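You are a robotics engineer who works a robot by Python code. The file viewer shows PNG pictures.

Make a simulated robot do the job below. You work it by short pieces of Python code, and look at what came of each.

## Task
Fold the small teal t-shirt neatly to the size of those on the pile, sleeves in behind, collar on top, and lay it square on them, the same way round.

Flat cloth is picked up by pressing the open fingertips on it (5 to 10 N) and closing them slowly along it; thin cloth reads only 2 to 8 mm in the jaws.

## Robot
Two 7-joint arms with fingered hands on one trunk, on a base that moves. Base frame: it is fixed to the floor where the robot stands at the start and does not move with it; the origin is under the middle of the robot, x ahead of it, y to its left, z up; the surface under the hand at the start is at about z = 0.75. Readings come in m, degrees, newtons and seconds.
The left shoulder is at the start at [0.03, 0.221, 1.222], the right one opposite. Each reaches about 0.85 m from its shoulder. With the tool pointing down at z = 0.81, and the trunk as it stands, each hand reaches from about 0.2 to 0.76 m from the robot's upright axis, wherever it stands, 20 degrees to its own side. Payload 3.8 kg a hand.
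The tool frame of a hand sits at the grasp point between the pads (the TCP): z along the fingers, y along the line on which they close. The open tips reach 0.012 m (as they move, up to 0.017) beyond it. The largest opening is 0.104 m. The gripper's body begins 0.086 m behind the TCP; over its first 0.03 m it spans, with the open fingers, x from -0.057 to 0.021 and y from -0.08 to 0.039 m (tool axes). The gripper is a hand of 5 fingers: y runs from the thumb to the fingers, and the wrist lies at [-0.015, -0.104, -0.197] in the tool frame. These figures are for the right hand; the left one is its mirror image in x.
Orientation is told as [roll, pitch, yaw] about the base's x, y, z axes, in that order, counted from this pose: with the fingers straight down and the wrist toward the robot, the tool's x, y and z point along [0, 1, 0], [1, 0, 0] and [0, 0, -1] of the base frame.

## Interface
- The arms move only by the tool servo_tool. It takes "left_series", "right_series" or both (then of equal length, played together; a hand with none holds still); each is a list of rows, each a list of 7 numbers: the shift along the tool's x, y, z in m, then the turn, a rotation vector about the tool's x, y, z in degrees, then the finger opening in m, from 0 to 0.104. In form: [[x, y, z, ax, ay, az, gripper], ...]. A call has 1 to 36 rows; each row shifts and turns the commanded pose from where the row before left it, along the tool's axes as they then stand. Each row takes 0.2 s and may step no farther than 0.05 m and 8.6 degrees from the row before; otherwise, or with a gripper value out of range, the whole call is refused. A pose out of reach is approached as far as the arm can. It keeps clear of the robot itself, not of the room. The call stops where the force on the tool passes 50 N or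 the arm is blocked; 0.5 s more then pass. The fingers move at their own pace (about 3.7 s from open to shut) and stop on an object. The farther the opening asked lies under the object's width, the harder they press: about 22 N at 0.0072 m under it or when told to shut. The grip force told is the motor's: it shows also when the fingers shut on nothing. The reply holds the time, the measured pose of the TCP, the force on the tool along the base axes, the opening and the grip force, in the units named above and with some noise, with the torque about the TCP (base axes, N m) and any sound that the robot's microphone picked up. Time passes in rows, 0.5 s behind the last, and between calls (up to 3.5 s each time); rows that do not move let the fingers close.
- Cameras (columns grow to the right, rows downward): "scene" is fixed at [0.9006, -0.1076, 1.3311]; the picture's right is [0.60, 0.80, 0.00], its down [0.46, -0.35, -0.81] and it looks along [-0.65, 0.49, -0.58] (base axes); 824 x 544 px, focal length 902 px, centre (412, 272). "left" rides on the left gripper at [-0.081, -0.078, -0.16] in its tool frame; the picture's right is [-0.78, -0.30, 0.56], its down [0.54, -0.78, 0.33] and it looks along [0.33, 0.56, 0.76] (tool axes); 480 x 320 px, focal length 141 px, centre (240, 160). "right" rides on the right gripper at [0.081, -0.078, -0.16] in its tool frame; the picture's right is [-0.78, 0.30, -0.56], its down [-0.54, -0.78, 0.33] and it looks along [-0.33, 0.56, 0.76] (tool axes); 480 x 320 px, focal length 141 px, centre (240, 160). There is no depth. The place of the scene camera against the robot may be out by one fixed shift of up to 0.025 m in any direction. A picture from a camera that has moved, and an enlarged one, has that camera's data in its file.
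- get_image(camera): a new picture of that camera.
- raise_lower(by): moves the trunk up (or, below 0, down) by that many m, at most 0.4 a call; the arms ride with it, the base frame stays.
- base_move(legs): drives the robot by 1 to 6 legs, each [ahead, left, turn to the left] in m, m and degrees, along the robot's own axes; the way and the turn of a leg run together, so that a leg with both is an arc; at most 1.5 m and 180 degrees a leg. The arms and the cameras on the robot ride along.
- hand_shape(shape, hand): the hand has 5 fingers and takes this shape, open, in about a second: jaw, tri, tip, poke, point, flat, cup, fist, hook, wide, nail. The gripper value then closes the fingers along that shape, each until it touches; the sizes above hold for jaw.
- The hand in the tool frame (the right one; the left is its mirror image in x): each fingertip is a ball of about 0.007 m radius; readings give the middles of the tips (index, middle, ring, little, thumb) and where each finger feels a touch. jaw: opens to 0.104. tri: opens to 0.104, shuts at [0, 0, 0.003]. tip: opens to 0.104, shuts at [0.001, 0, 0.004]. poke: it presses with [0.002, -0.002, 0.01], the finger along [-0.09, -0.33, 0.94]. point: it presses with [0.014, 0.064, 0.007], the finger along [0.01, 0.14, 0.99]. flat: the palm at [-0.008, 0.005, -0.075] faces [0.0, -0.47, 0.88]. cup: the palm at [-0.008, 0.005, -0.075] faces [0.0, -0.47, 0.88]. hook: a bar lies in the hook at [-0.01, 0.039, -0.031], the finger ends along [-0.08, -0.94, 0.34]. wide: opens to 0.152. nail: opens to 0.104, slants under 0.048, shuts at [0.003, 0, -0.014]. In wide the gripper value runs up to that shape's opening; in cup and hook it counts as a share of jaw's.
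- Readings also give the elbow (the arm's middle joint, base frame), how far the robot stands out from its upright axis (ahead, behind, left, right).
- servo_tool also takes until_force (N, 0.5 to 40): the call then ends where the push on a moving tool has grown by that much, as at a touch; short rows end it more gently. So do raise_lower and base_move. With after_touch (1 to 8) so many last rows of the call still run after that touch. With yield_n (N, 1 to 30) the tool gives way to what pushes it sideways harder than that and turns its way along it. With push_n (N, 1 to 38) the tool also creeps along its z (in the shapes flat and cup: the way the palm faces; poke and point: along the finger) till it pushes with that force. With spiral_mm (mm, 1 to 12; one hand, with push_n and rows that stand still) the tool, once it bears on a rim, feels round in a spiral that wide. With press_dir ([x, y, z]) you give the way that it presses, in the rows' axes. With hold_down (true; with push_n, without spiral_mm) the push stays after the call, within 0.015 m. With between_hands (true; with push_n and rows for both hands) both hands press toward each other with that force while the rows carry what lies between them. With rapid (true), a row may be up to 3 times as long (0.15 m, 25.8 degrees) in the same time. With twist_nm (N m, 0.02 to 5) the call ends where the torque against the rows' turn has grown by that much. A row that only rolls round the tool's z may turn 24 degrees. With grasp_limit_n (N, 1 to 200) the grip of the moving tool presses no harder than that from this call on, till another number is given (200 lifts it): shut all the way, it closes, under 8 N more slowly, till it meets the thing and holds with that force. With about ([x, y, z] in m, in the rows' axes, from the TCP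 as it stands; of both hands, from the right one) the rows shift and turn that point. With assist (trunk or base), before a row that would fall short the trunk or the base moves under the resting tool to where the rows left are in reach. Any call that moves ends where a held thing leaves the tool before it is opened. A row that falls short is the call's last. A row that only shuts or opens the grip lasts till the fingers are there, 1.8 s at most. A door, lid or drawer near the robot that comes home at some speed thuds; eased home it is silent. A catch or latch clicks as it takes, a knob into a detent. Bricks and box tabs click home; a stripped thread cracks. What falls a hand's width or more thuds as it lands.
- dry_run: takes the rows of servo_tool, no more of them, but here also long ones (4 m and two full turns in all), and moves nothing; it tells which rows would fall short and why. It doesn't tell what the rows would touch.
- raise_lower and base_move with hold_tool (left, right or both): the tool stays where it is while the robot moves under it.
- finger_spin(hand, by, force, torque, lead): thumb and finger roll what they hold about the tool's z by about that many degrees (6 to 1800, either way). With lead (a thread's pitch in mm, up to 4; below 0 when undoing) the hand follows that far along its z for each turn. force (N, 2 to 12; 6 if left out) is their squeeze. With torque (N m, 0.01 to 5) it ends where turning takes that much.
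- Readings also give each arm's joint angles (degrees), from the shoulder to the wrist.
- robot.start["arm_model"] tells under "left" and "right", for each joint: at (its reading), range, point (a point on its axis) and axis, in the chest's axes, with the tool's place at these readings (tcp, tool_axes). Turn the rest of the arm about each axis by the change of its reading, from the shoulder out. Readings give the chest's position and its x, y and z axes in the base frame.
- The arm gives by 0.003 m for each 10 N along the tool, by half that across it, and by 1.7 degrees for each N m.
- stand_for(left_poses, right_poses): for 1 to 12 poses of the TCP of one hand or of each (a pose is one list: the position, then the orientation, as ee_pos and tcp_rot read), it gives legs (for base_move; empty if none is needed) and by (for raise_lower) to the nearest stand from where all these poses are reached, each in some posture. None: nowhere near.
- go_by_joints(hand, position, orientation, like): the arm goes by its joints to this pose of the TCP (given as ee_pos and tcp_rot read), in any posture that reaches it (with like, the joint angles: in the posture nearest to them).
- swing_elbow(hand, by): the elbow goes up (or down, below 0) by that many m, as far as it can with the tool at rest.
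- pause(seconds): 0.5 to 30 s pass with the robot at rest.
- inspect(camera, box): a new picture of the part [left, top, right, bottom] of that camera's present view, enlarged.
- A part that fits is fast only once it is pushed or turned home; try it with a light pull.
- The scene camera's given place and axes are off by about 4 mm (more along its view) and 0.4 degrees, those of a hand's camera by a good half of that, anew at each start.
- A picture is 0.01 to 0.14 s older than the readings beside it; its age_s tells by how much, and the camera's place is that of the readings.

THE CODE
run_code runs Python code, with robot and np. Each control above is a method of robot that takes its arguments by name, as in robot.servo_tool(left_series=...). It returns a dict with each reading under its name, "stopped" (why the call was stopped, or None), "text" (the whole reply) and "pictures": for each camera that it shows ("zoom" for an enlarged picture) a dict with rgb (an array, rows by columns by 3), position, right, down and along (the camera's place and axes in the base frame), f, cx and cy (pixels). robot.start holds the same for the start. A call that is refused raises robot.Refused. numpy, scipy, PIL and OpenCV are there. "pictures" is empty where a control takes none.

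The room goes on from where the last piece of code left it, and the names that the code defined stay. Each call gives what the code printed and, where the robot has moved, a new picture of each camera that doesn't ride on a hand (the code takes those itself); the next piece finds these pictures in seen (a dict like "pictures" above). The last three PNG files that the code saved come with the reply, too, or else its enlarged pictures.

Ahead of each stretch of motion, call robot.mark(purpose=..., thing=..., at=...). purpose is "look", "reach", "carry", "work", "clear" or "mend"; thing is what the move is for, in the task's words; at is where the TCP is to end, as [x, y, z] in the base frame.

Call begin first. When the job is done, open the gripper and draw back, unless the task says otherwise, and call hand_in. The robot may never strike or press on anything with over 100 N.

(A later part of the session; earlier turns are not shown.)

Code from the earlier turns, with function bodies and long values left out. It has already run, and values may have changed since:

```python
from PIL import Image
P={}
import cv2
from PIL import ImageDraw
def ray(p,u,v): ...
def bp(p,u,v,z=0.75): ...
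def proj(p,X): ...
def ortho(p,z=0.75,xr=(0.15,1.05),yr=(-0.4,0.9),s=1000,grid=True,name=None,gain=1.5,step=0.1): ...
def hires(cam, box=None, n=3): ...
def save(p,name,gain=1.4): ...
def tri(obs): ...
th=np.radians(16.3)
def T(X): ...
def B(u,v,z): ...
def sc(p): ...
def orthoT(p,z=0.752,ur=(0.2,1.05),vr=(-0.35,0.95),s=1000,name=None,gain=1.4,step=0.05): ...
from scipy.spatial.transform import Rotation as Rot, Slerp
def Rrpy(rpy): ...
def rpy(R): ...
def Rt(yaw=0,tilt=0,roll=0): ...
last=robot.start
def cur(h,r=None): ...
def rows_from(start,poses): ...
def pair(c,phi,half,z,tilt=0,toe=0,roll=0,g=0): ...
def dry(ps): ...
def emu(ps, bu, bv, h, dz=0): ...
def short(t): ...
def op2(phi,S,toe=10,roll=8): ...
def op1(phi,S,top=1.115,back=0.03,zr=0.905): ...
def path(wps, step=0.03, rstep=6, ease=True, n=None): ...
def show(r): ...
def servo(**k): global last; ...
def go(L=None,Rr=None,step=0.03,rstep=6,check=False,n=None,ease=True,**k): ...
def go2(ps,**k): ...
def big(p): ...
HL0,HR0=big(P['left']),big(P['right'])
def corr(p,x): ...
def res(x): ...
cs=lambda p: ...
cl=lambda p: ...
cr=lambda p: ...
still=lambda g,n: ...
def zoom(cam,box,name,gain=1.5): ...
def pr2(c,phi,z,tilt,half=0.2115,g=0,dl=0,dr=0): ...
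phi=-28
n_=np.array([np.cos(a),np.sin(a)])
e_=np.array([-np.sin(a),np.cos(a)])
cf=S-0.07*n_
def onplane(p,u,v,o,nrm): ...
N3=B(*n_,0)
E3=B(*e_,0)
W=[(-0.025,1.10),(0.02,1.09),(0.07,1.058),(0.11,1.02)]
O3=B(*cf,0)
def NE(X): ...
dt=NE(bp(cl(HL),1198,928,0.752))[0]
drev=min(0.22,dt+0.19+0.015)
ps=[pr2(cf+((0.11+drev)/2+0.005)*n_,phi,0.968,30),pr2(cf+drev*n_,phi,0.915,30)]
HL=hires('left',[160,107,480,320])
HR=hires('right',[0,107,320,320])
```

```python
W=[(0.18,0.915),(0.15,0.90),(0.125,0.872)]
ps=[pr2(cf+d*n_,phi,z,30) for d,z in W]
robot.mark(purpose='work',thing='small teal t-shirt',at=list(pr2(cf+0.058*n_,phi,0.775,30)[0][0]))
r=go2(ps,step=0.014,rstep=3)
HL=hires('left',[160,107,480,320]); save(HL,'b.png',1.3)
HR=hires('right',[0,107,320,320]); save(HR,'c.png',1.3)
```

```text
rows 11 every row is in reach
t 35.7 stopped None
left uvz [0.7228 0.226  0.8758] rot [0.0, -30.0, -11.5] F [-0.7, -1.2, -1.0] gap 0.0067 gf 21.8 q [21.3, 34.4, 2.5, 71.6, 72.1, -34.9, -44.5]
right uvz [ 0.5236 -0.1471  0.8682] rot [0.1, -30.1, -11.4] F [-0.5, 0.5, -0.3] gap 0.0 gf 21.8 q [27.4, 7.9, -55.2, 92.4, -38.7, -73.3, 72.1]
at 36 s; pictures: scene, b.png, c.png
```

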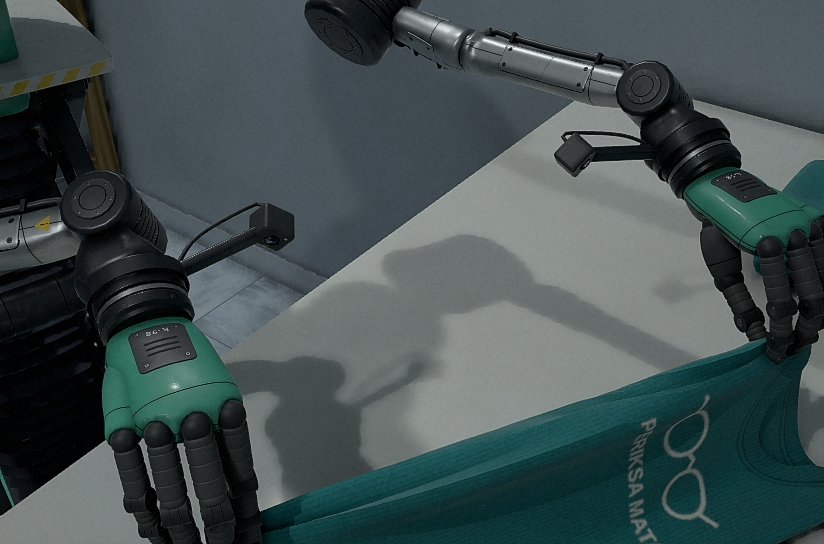

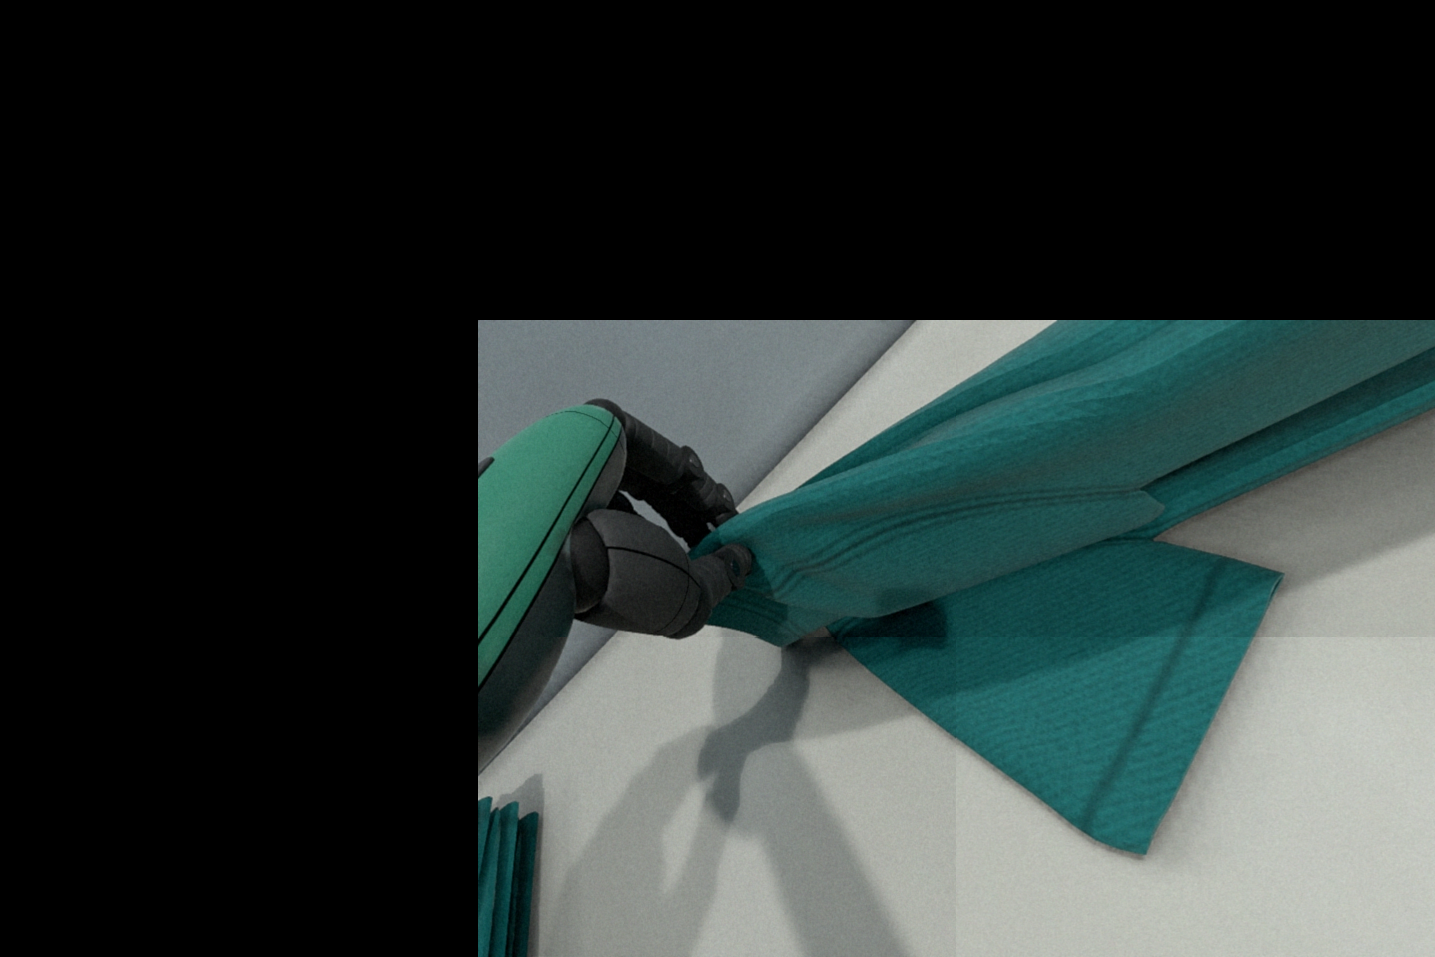

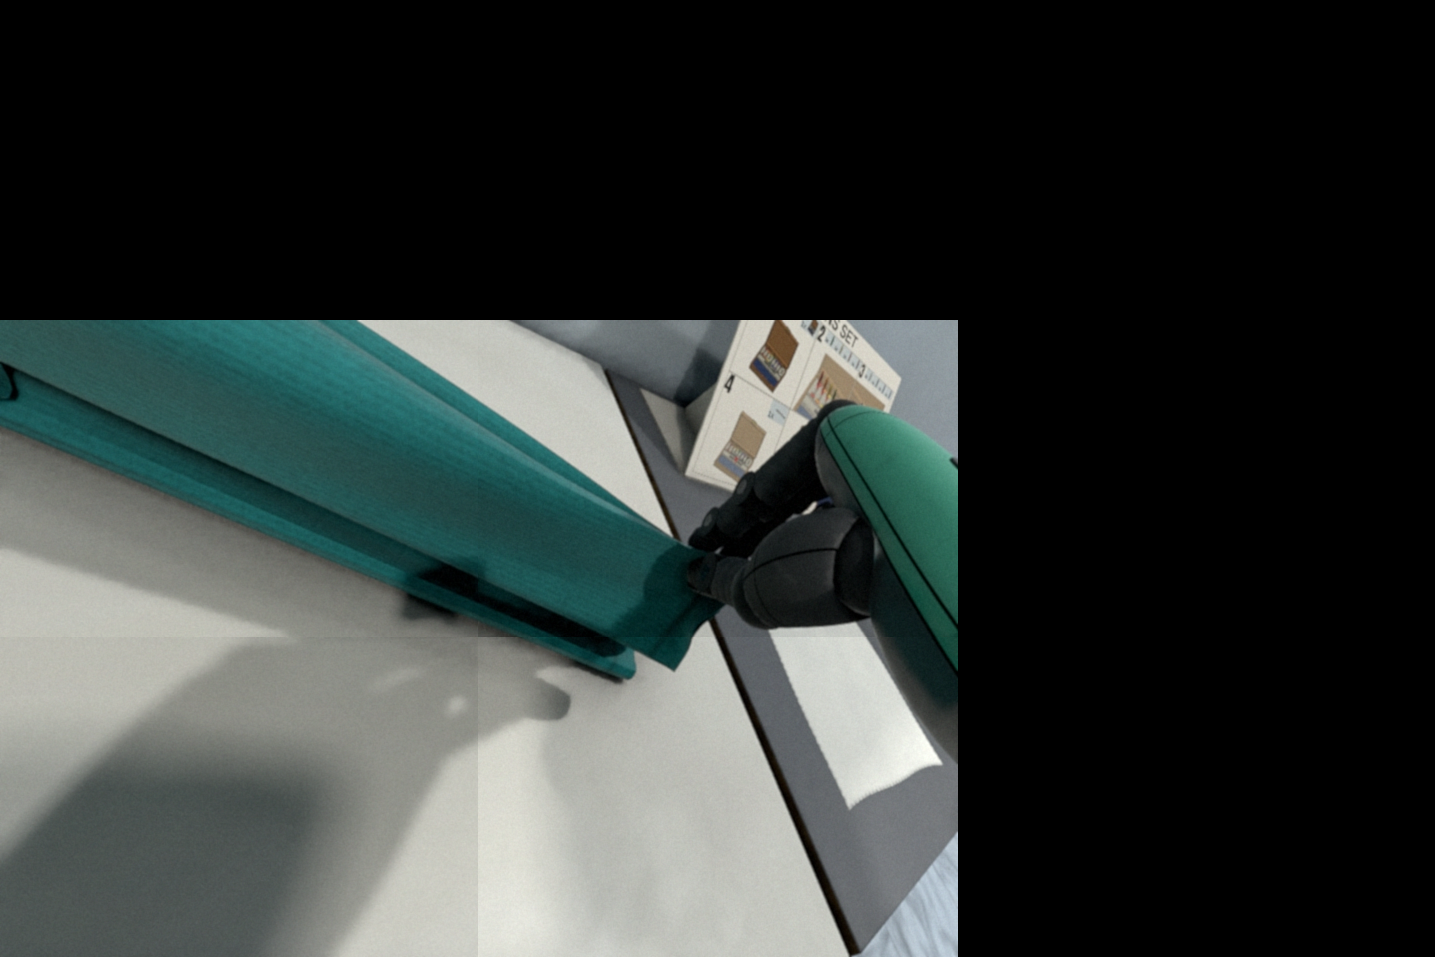

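```python
W=[(0.09,0.83),(0.062,0.797),(0.046,0.782)]
ps=[pr2(cf+d*n_,phi,z,30) for d,z in W]
r=go2(ps,step=0.014,rstep=3)
HL=hires('left'); HR=hires('right')
def orthoN(p,z=0.755,nr=(-0.08,0.32),er=(-0.3,0.34),s=2000,name=None,gain=1.4,step=0.05):
    us=nr[1]-np.arange(int((nr[1]-nr[0])*s))/s; vs=er[1]-np.arange(int((er[1]-er[0])*s))/s
    Uu,Vv=np.meshgrid(us,vs,indexing='ij')
    X=O3+Uu[...,None]*N3+Vv[...,None]*E3+np.array([0,0,z])
    uv,a=proj(p,X); uv[a<=0]=-10
    im=cv2.remap(p['rgb'],uv[...,0].astype(np.float32),uv[...,1].astype(np.float32),cv2.INTER_CUBIC)
    im=Image.fromarray(np.clip(im*gain,0,255).astype(np.uint8)); d=ImageDraw.Draw(im,'RGBA')
    for x in np.arange(np.ceil(nr[0]/step-1e-6)*step,nr[1],step):
        d.line([(0,(nr[1]-x)*s),(im.width,(nr[1]-x)*s)],fill=(255,255,0,60)); d.text((2,(nr[1]-x)*s),'%.2f'%x,fill=(255,0,0))
    for y in np.arange(np.ceil(er[0]/step-1e-6)*step,er[1],step):
        d.line([((er[1]-y)*s,0),((er[1]-y)*s,im.height)],fill=(255,255,0,60)); d.text(((er[1]-y)*s+2,2),'%.2f'%y,fill=(255,0,0))
    if name: im.save(name)
    return im
save(HL,'a.png',1.3); save(HR,'b.png',1.3); orthoN(cs(robot.get_image(camera='scene')['pictures']['scene']),z=0.76,name='c.png',gain=1.8)
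```

```text
rows 12 every row is in reach
t 38.9 stopped None
left uvz [0.6533 0.2637 0.7848] rot [0.1, -30.0, -11.9] F [-0.5, -1.2, -1.0] gap 0.0067 gf 22.1 q [6.8, 30.0, 11.4, 71.5, 88.1, -33.2, -67.6]
right uvz [ 0.4551 -0.1112  0.7783] rot [0.1, -30.2, -11.9] F [-0.8, 0.6, -0.4] gap 0.0 gf 21.8 q [18.1, 8.1, -62.9, 87.6, -50.7, -73.2, 86.1]
at 39 s; pictures: scene, a.png, b.png, c.png
```

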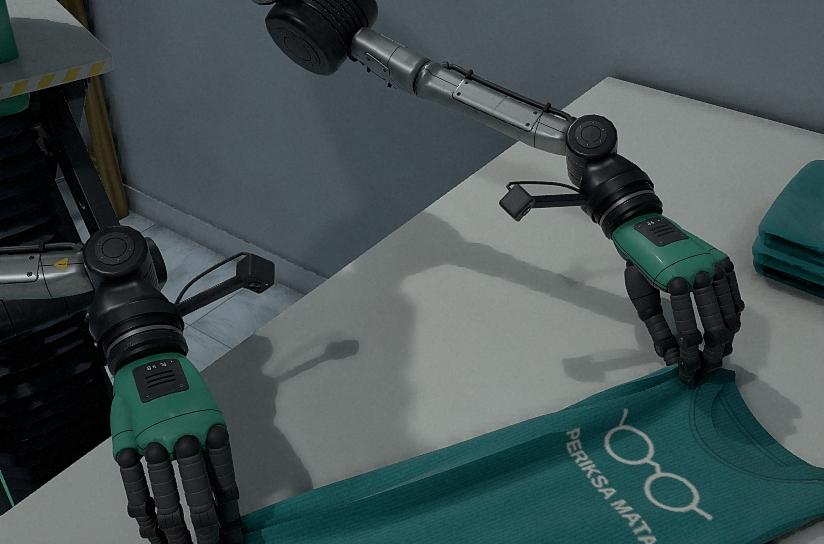

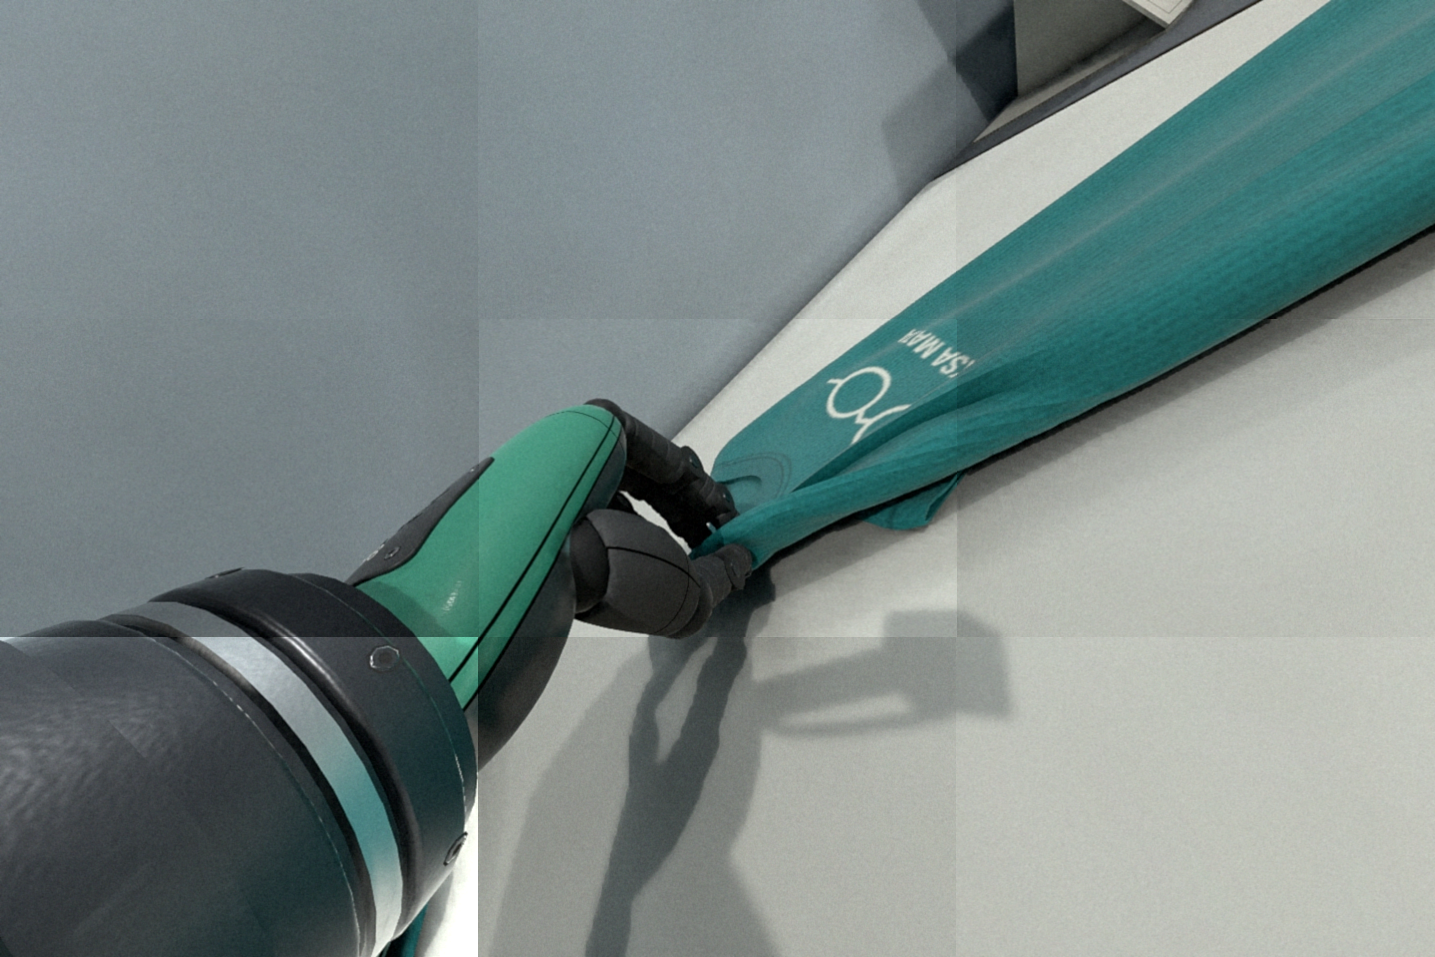

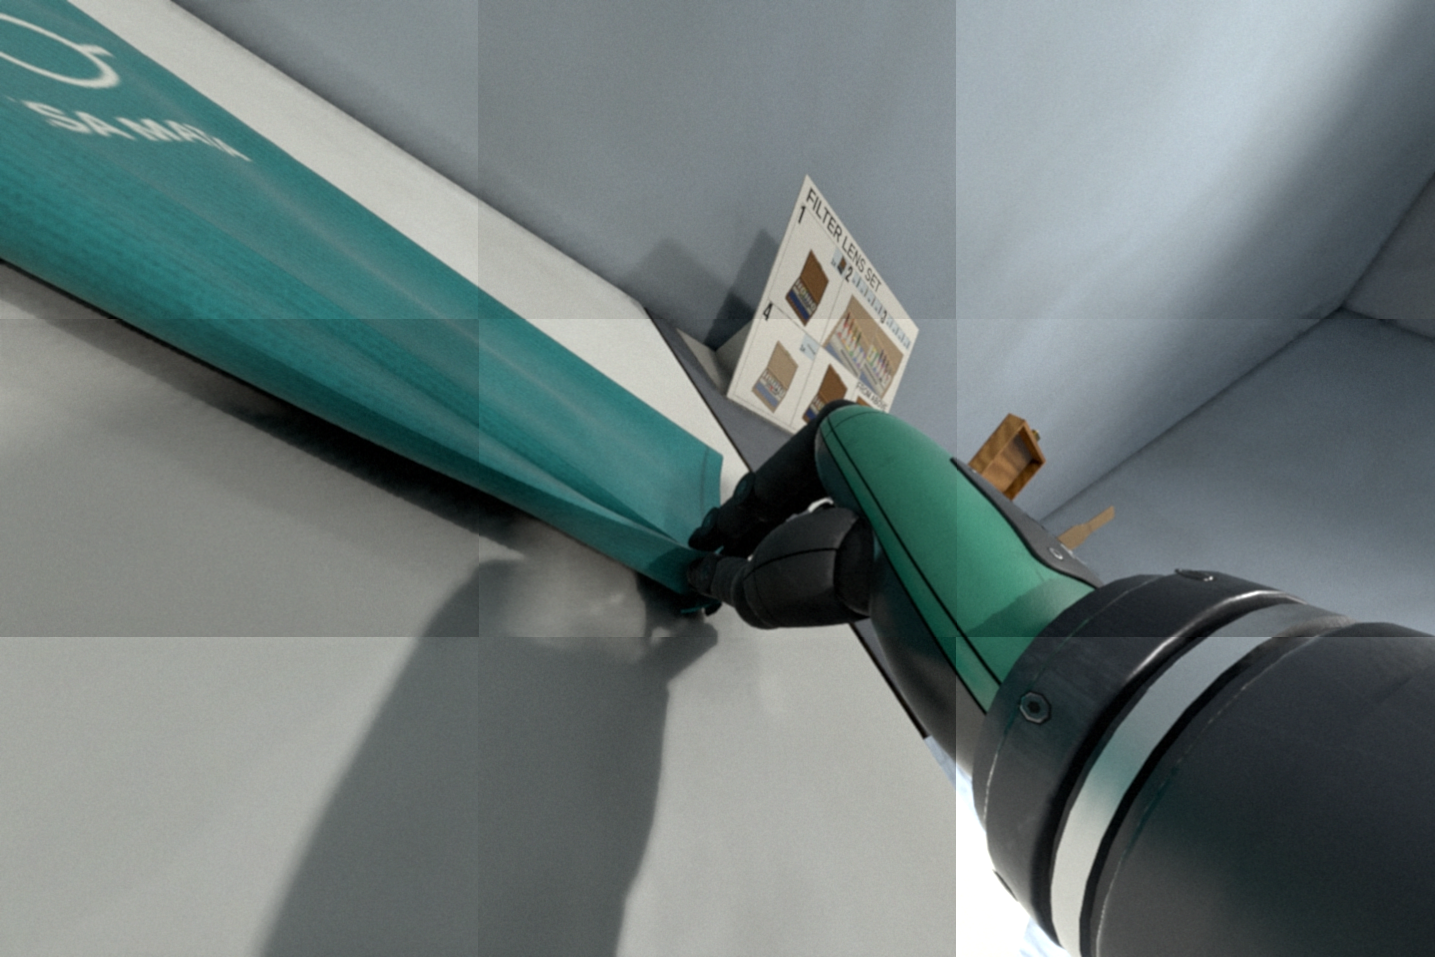

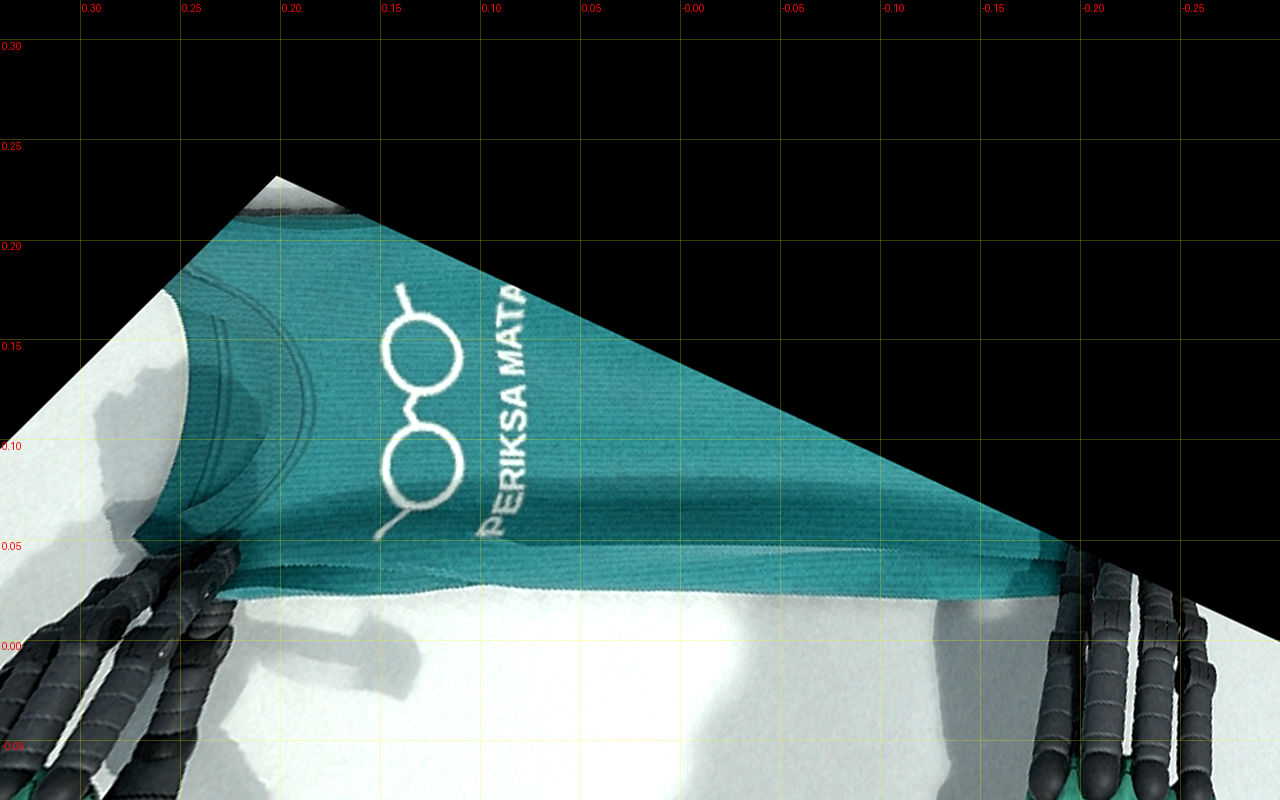

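```python
print('far hem',NE(bp(cr(HR),722,455,0.758)),NE(bp(cr(HR),200,80,0.76)),'tip',NE(bp(cl(HL),925,527,0.752)))
r=go2([pr2(cf+0.038*n_,phi,0.775,30)],n=3)
robot.mark(purpose='clear',thing='small teal t-shirt',at=list(pr2(cf-0.01*n_,phi,0.87,20)[0][0]))
r=servo(left_series=[[0,0,0,0,0,0,0.032]],right_series=[[0,0,0,0,0,0,0.032]])
zoom('scene',[420,300,824,544],'a.png',1.9)
zoom('left',[190,130,370,250],'b.png',1.3)
zoom('right',[130,130,310,250],'c.png',1.3)
```

```text
far hem [ 0.2236 -0.2427  0.758 ] [0.2351 0.1478 0.76  ] tip [0.036  0.1354 0.752 ]
rows 3 every row is in reach
t 39.9 stopped None
left uvz [0.6461 0.267  0.7795] rot [0.1, -30.0, -11.9] F [-0.5, -1.0, -0.6] gap 0.0067 gf 22.0 q [5.5, 29.5, 12.3, 71.8, 89.1, -33.4, -69.2]
right uvz [ 0.4476 -0.1069  0.7712] rot [0.0, -30.2, -11.9] F [-0.5, 0.4, 0.1] gap 0.0 gf 21.5 q [17.2, 8.0, -63.6, 87.2, -51.9, -73.4, 87.2]
t 41.1 stopped None
left uvz [0.6464 0.2671 0.7796] rot [0.1, -30.0, -12.0] F [-0.7, -0.6, -0.6] gap 0.0323 gf 0.0 q [5.5, 29.5, 12.3, 71.8, 89.1, -33.4, -69.2]
right uvz [ 0.4476 -0.1071  0.7712] rot [0.0, -30.1, -11.9] F [-0.8, 0.1, -0.4] gap 0.034 gf 0.0 q [17.2, 8.1, -63.5, 87.2, -51.8, -73.4, 87.2]
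at 41 s; pictures: scene, a.png, b.png, c.png
```

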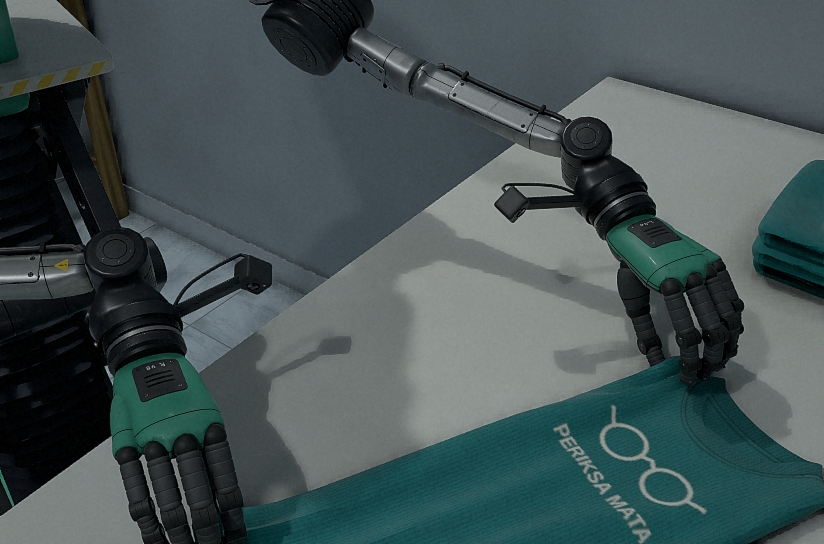

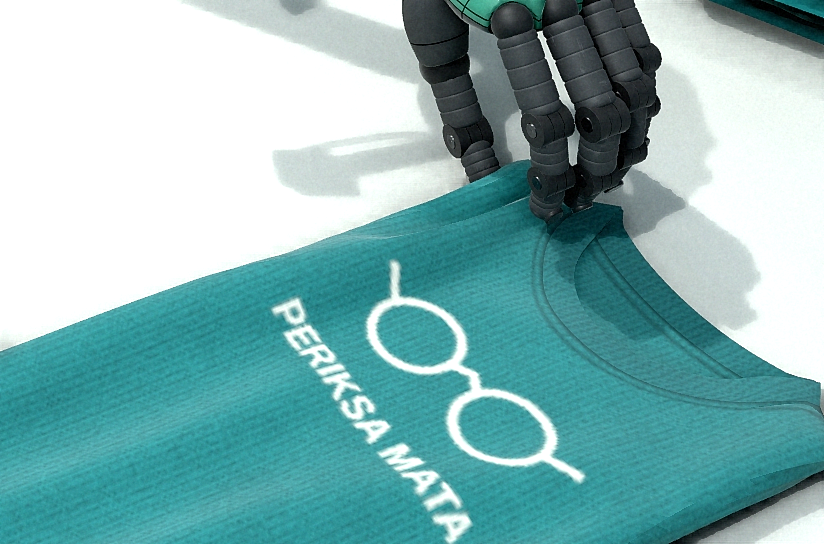

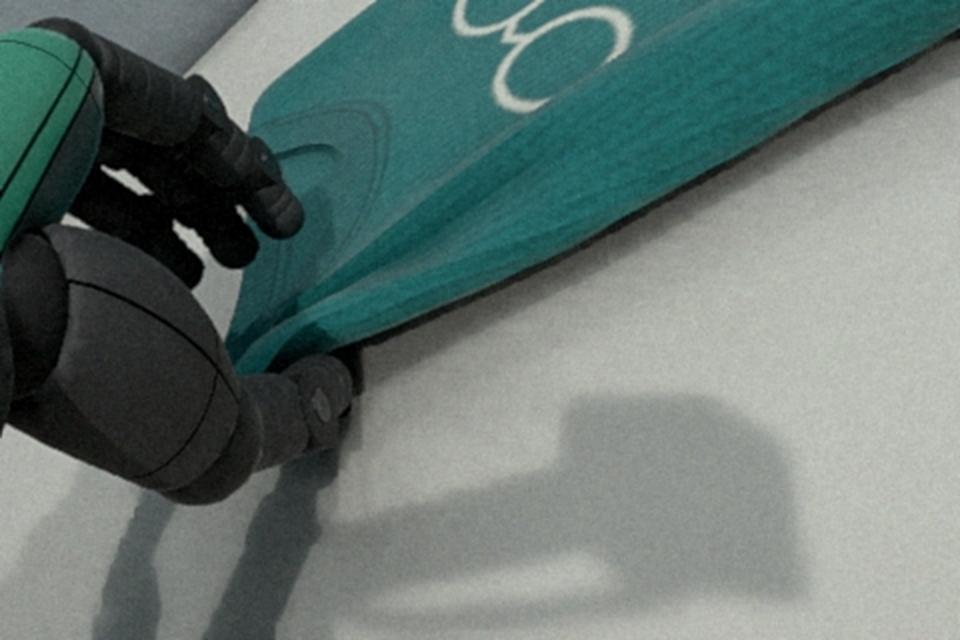

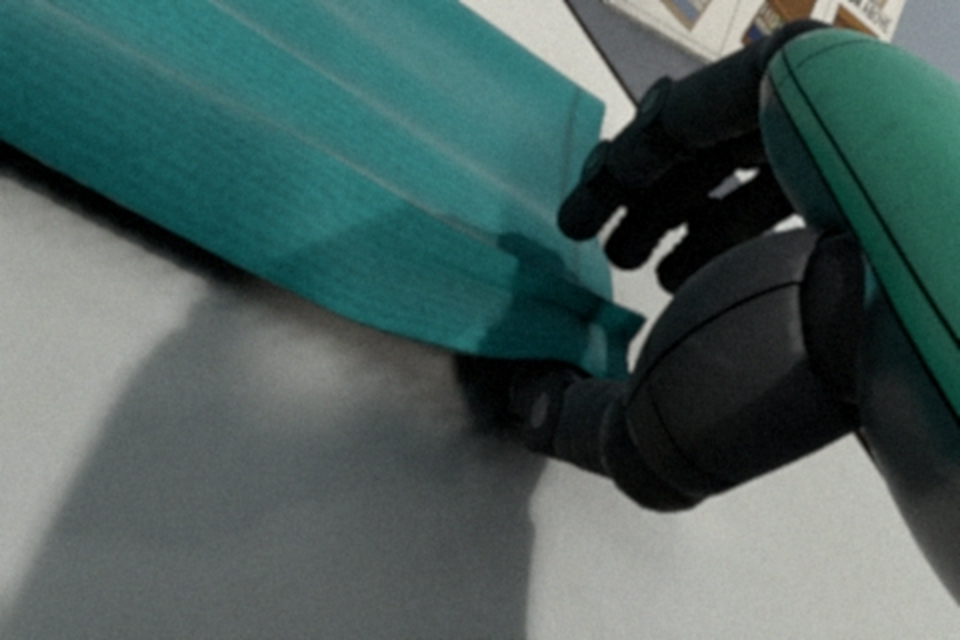

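```python
ps=[pr2(cf+0.012*n_,phi,0.781,30,g=0.036),pr2(cf-0.005*n_,phi,0.82,24,g=0.04),pr2(cf+0.0*n_,phi+8,0.92,8,g=0.045)]
r=go2(ps,step=0.022,rstep=5)
HL=hires('left',[160,0,480,320]); HR=hires('right',[0,0,320,320])
orthoN(cl(HL),z=0.757,name='a.png');orthoN(cr(HR),z=0.757,name='b.png'); orthoN(cs(robot.get_image(camera='scene')['pictures']['scene']),z=0.757,name='c.png',gain=1.8)
```

```text
rows 11 every row is in reach
t 43.8 stopped None
left uvz [0.5857 0.2958 0.9235] rot [-0.1, -7.9, -3.6] F [-0.6, -0.3, -0.2] gap 0.0437 gf 0.1 q [-6.4, 51.6, 18.2, 105.7, 55.9, -58.6, -2.4]
right uvz [ 0.4411 -0.1005  0.9164] rot [-0.4, -7.8, -3.6] F [-0.2, -0.4, 0.0] gap 0.0445 gf 0.0 q [24.1, 4.0, -48.2, 111.5, -17.6, -93.8, 48.1]
at 44 s; pictures: scene, a.png, b.png, c.png
```

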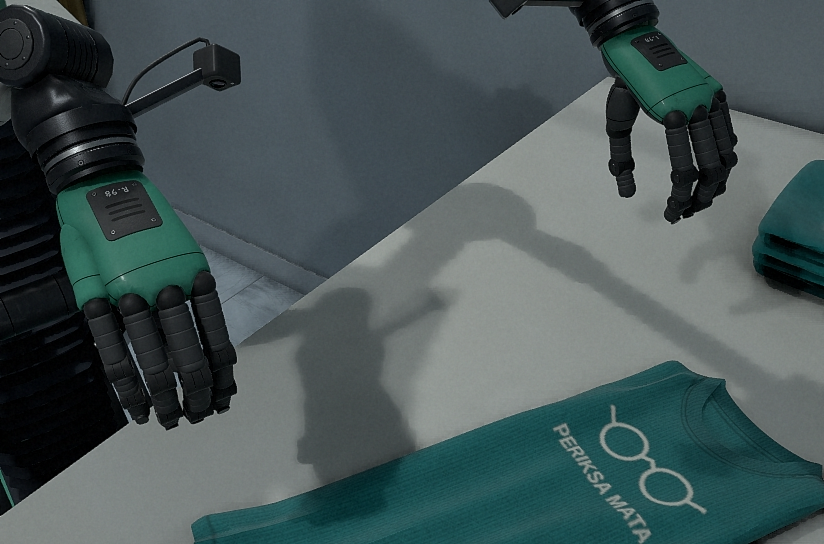

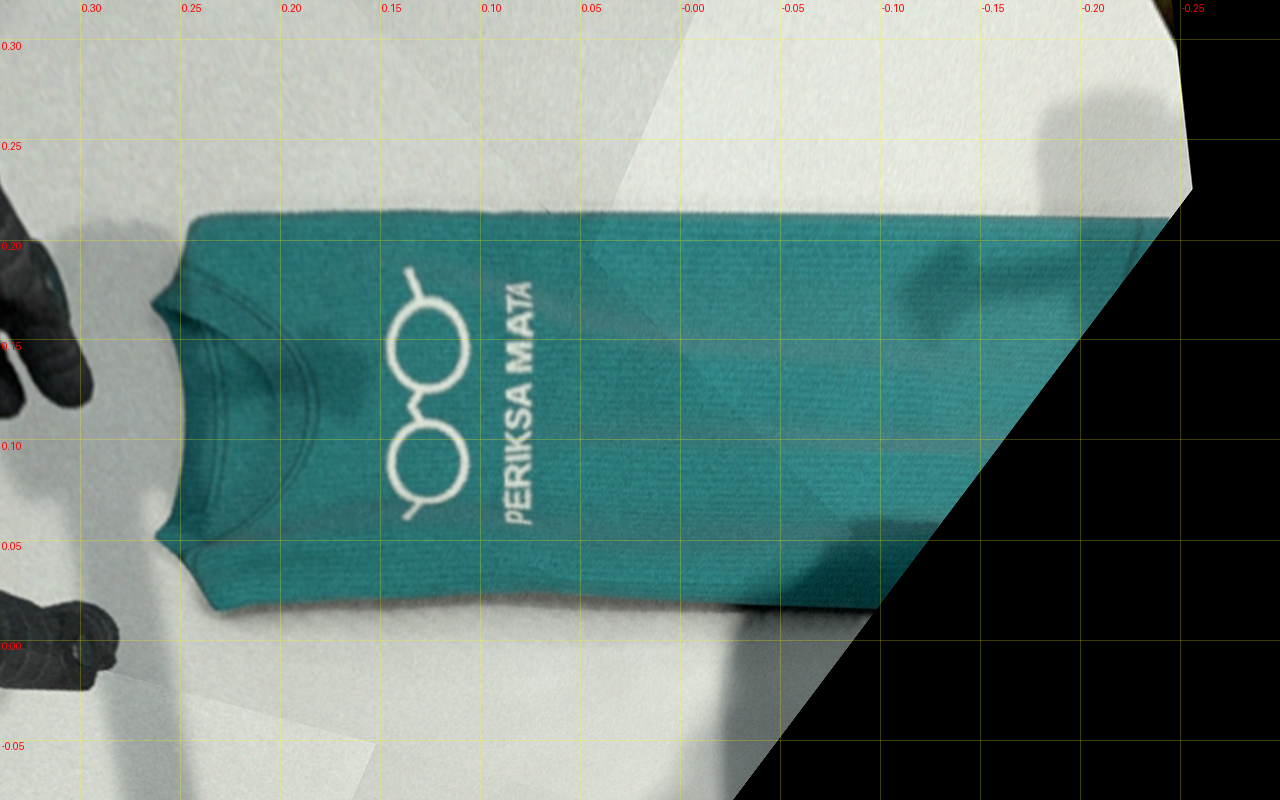

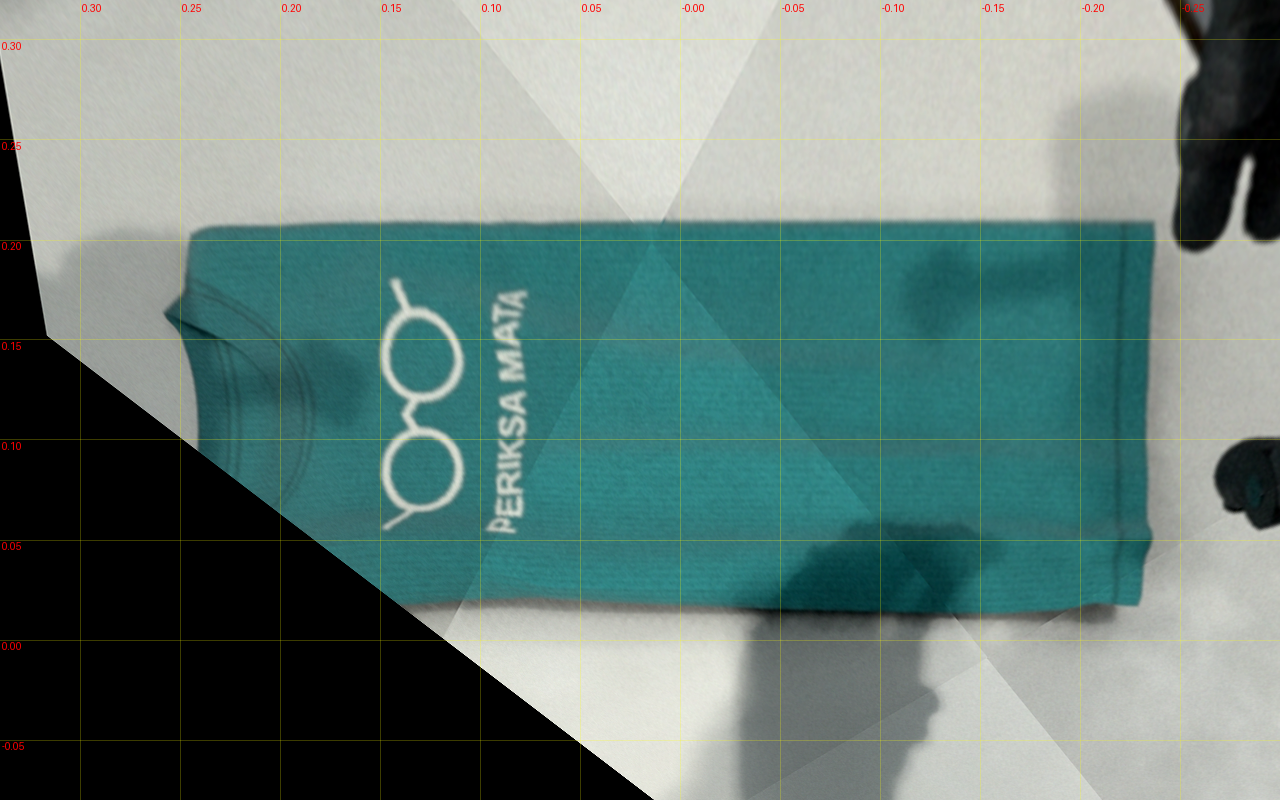

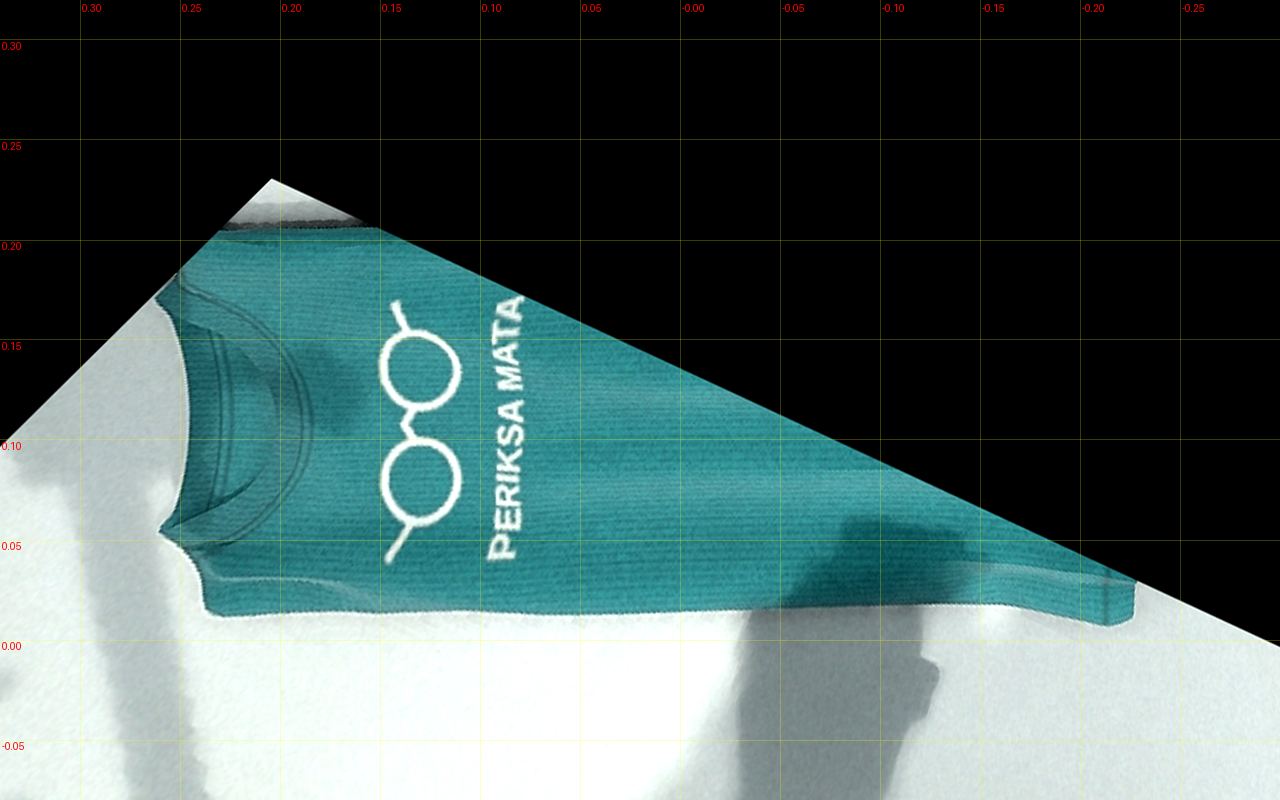

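```python
Sm=cf+0.111*n_+0.006*e_; print(Sm)
def pr3(c,yaw,z,tilt=2,half=0.077,g=0,toe=5,roll=10):
    # two hands side by side, fingers toward yaw (table axes); rigid as a pair
    a=np.radians(yaw); e=np.array([-np.sin(a),np.cos(a)]); c=np.array(c); Rp=Rot.from_euler('xyz',[0,-tilt,np.degrees(th)+yaw],degrees=True).as_matrix()
    f=lambda s:Rp@Rrpy([-s*roll,0,-s*toe])
    return (B(*(c+half*e),z+0.0035),f(1),g),(B(*(c-half*e),z-0.0035),f(-1),g)
def op2(toe=5,roll=10):
    k=dict(toe=toe,roll=roll)
    return [pr3(Sm-0.03*n_,phi+50,0.9,half=0.15,**k),pr3(Sm,phi+90,0.83,**k),pr3(Sm,phi+90,0.765,**k),pr3(Sm,phi+90,0.9,10,**k),pr3(Sm,phi+75,1.03,20,**k),pr3(Sm+[-0.02,0.08],25,1.08,30,**k)]
for b in((0.0,0.0,0),(0.0,0.0,20),(0.03,0.0,15),(0.03,0.03,25),(0.05,0.03,15),(0.05,0.03,25),(0.05,0.03,35),(0.07,0.05,20),(0.07,0.08,30)):
  for dz in (0,-0.06):
    print(b,dz,short(dry(emu(op2(),*b,dz))))
print('cams',short(dry(emu(op2(0,0),0.07,0.05,20))))
orthoT(cr(HR0) if False else cr(P['right']),z=0.245,ur=(-0.3,0.6),vr=(-0.6,0.5),s=900,name='a.png')
```

```text
[0.61401768 0.05104935]
(0.0, 0.0, 0) 0 right : row 2, 3, 4, 5 (row 2: the arm is stretched; short by 0.058 m and 19.0 degrees
(0.0, 0.0, 0) -0.06 right : row 2, 3, 4, 5 (row 2: the arm is stretched; short by 0.045 m and 15.0 degrees
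(0.0, 0.0, 20) 0 right : row 3, 4 (row 3: the arm is stretched; short by 0.061 m and 0.0 degrees
(0.0, 0.0, 20) -0.06 every row is in reach
(0.03, 0.0, 15) 0 right : row 3 (row 3: the arm is stretched; short by 0.03 m and 0.0 degrees
(0.03, 0.0, 15) -0.06 every row is in reach
(0.03, 0.03, 25) 0 left : row 3 (row 3: the arm would meet the robot's body; short by 0.008 m and 0.0 degrees
(0.03, 0.03, 25) -0.06 every row is in reach
(0.05, 0.03, 15) 0 every row is in reach
(0.05, 0.03, 15) -0.06 every row is in reach
(0.05, 0.03, 25) 0 every row is in reach
(0.05, 0.03, 25) -0.06 every row is in reach
(0.05, 0.03, 35) 0 left : row 2, 3, 4 (row 2: the arm would meet the robot's body; short by 0.017 m and 5.0 degrees
(0.05, 0.03, 35) -0.06 left : row 2, 3 (row 2: the arm would meet the robot's body; short by 0.004 m and 1.0 degrees
(0.07, 0.05, 20) 0 every row is in reach
(0.07, 0.05, 20) -0.06 every row is in reach
(0.07, 0.08, 30) 0 left : row 2, 3, 4 (row 2: the arm would meet the robot's body; short by 0.025 m and 7.0 degrees
(0.07, 0.08, 30) -0.06 left : row 2, 3, 4 (row 2: the arm would meet the robot's body; short by 0.009 m and 3.0 degrees
cams left : row 3 (row 3: the arm would meet the robot's body; short by 0.03 m and 0.0 degrees
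at 44 s; pictures: scene, a.png
```

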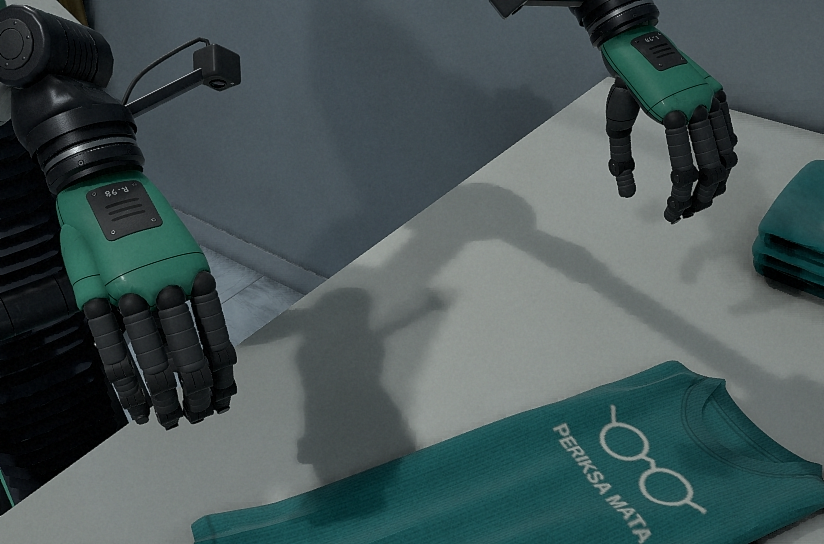

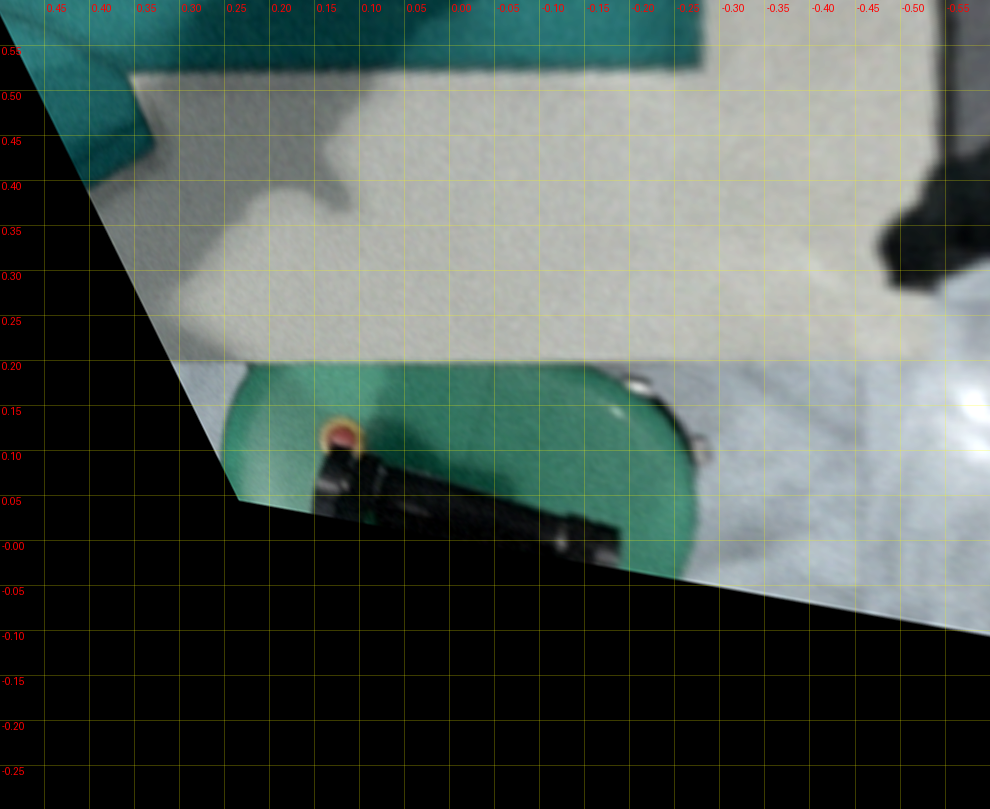

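```python
S0=robot.get_image(camera='scene')['pictures']['scene']; zk0=robot.inspect(camera='scene',box=[0,0,400,264])['pictures']['zoom']; zk0b=robot.inspect(camera='scene',box=[0,200,400,464])['pictures']['zoom']
def leg(bu,bv,h):
    x,y,hd=last['robot x, y, heading']; turn=np.degrees(th)+h-hd; d=B(bu,bv,0)[:2]-[x,y]
    a=np.radians(hd+turn/2); k=np.sinc(np.radians(turn)/2/np.pi)
    return [float((d[0]*np.cos(a)+d[1]*np.sin(a))/k),float((-d[0]*np.sin(a)+d[1]*np.cos(a))/k),float(turn)]
print(short(dry(emu(op2(),0.05,0.03,19))))
lg=leg(0.05,0.03,19); print(lg)
robot.mark(purpose='reach',thing='small teal t-shirt',at=list(B(*Sm,0.83)))
r=robot.base_move(legs=[lg]); last=r; show(r); print(r['robot x, y, heading'],T(r['robot x, y, heading'][:2]),r['stands out'])
```

```text
every row is in reach
[0.0514049869286621, 0.02964162799936296, 35.599999999999994]
t 46.0 stopped None
left uvz [0.3512 0.6119 0.9235] rot [-0.1, -7.9, 32.1] F [-0.3, -0.4, -0.2] gap 0.0437 gf 0.1 q [-6.5, 51.5, 18.2, 105.6, 56.0, -58.5, -2.5]
right uvz [0.465  0.2057 0.9168] rot [-0.3, -8.0, 32.1] F [0.1, -0.3, -0.1] gap 0.0445 gf 0.0 q [24.0, 4.1, -48.3, 111.7, -17.7, -93.8, 48.2]
[0.0363, 0.044, 35.9] [0.04719027 0.03204323] [0.54, 0.37, 0.52, 0.34]
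at 46 s; pictures: scene, 265_zoom.png, 266_zoom.png
```

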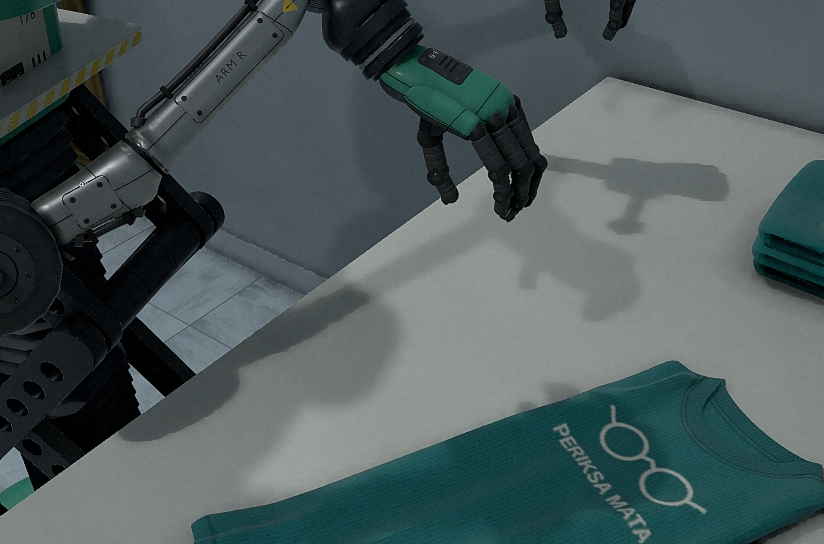

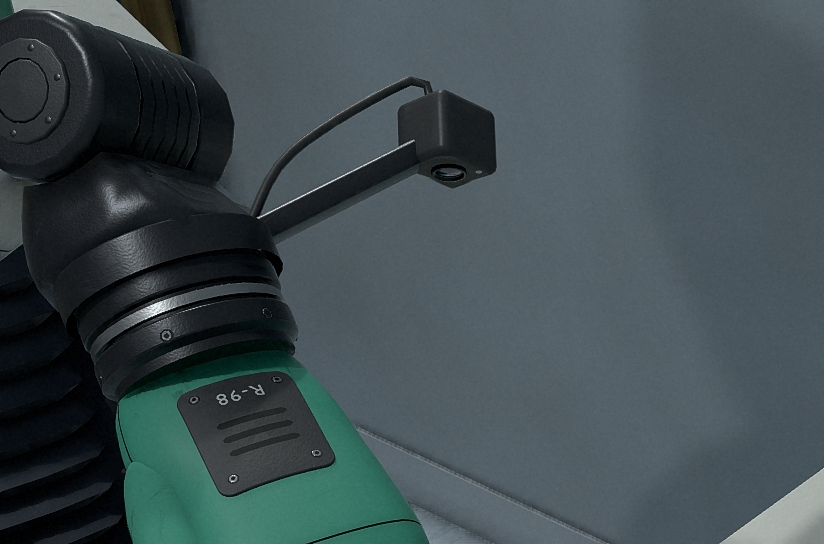

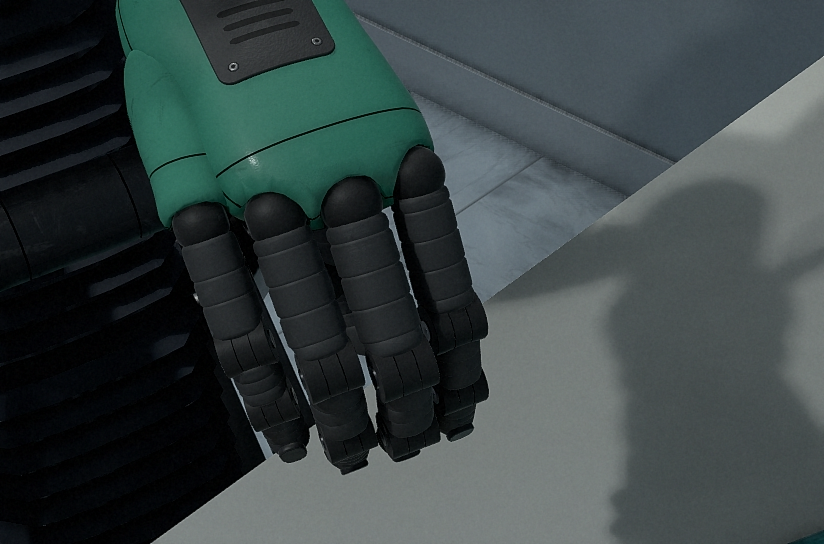

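```python
def inrobot(p,pose):
    x,y,hd=pose; Rz=Rot.from_euler('z',-hd,degrees=True).as_matrix(); q=dict(p)
    q.update(position=Rz@(np.array(p['position'])-[x,y,0]),right=Rz@p['right'],down=Rz@p['down'],along=Rz@p['along']); return q
pa=inrobot(cs(P['scene']),[0,0,-0.3]); pb=inrobot(cs(seen['scene']),last['robot x, y, heading'])
print('knee left end',tri([(pa,150,262),(pb,207,212)]))
g0=0.052
ps=[pr3(Sm+[-0.06,0.13],phi+60,0.90,half=0.13,g=g0),pr3(Sm,phi+90,0.83,g=g0),pr3(Sm,phi+90,0.80,g=g0)]
go2(ps,check=True,step=0.035)
def cams(pl,prr):
    a=pl[0]+pl[1]@np.array([-0.086,-0.086,-0.171]); b=prr[0]+prr[1]@np.array([0.086,-0.086,-0.171]); return np.linalg.norm(a-b)
print([round(cams(*p),3) for p in ps])
```

```text
knee left end (array([0.12073614, 0.12038344, 0.78560021]), [array([0. , 1.1]), array([-0.4, -0.8])])
rows 21 every row is in reach
[np.float64(0.166), np.float64(0.06), np.float64(0.06)]
at 46 s; pictures: scene
```

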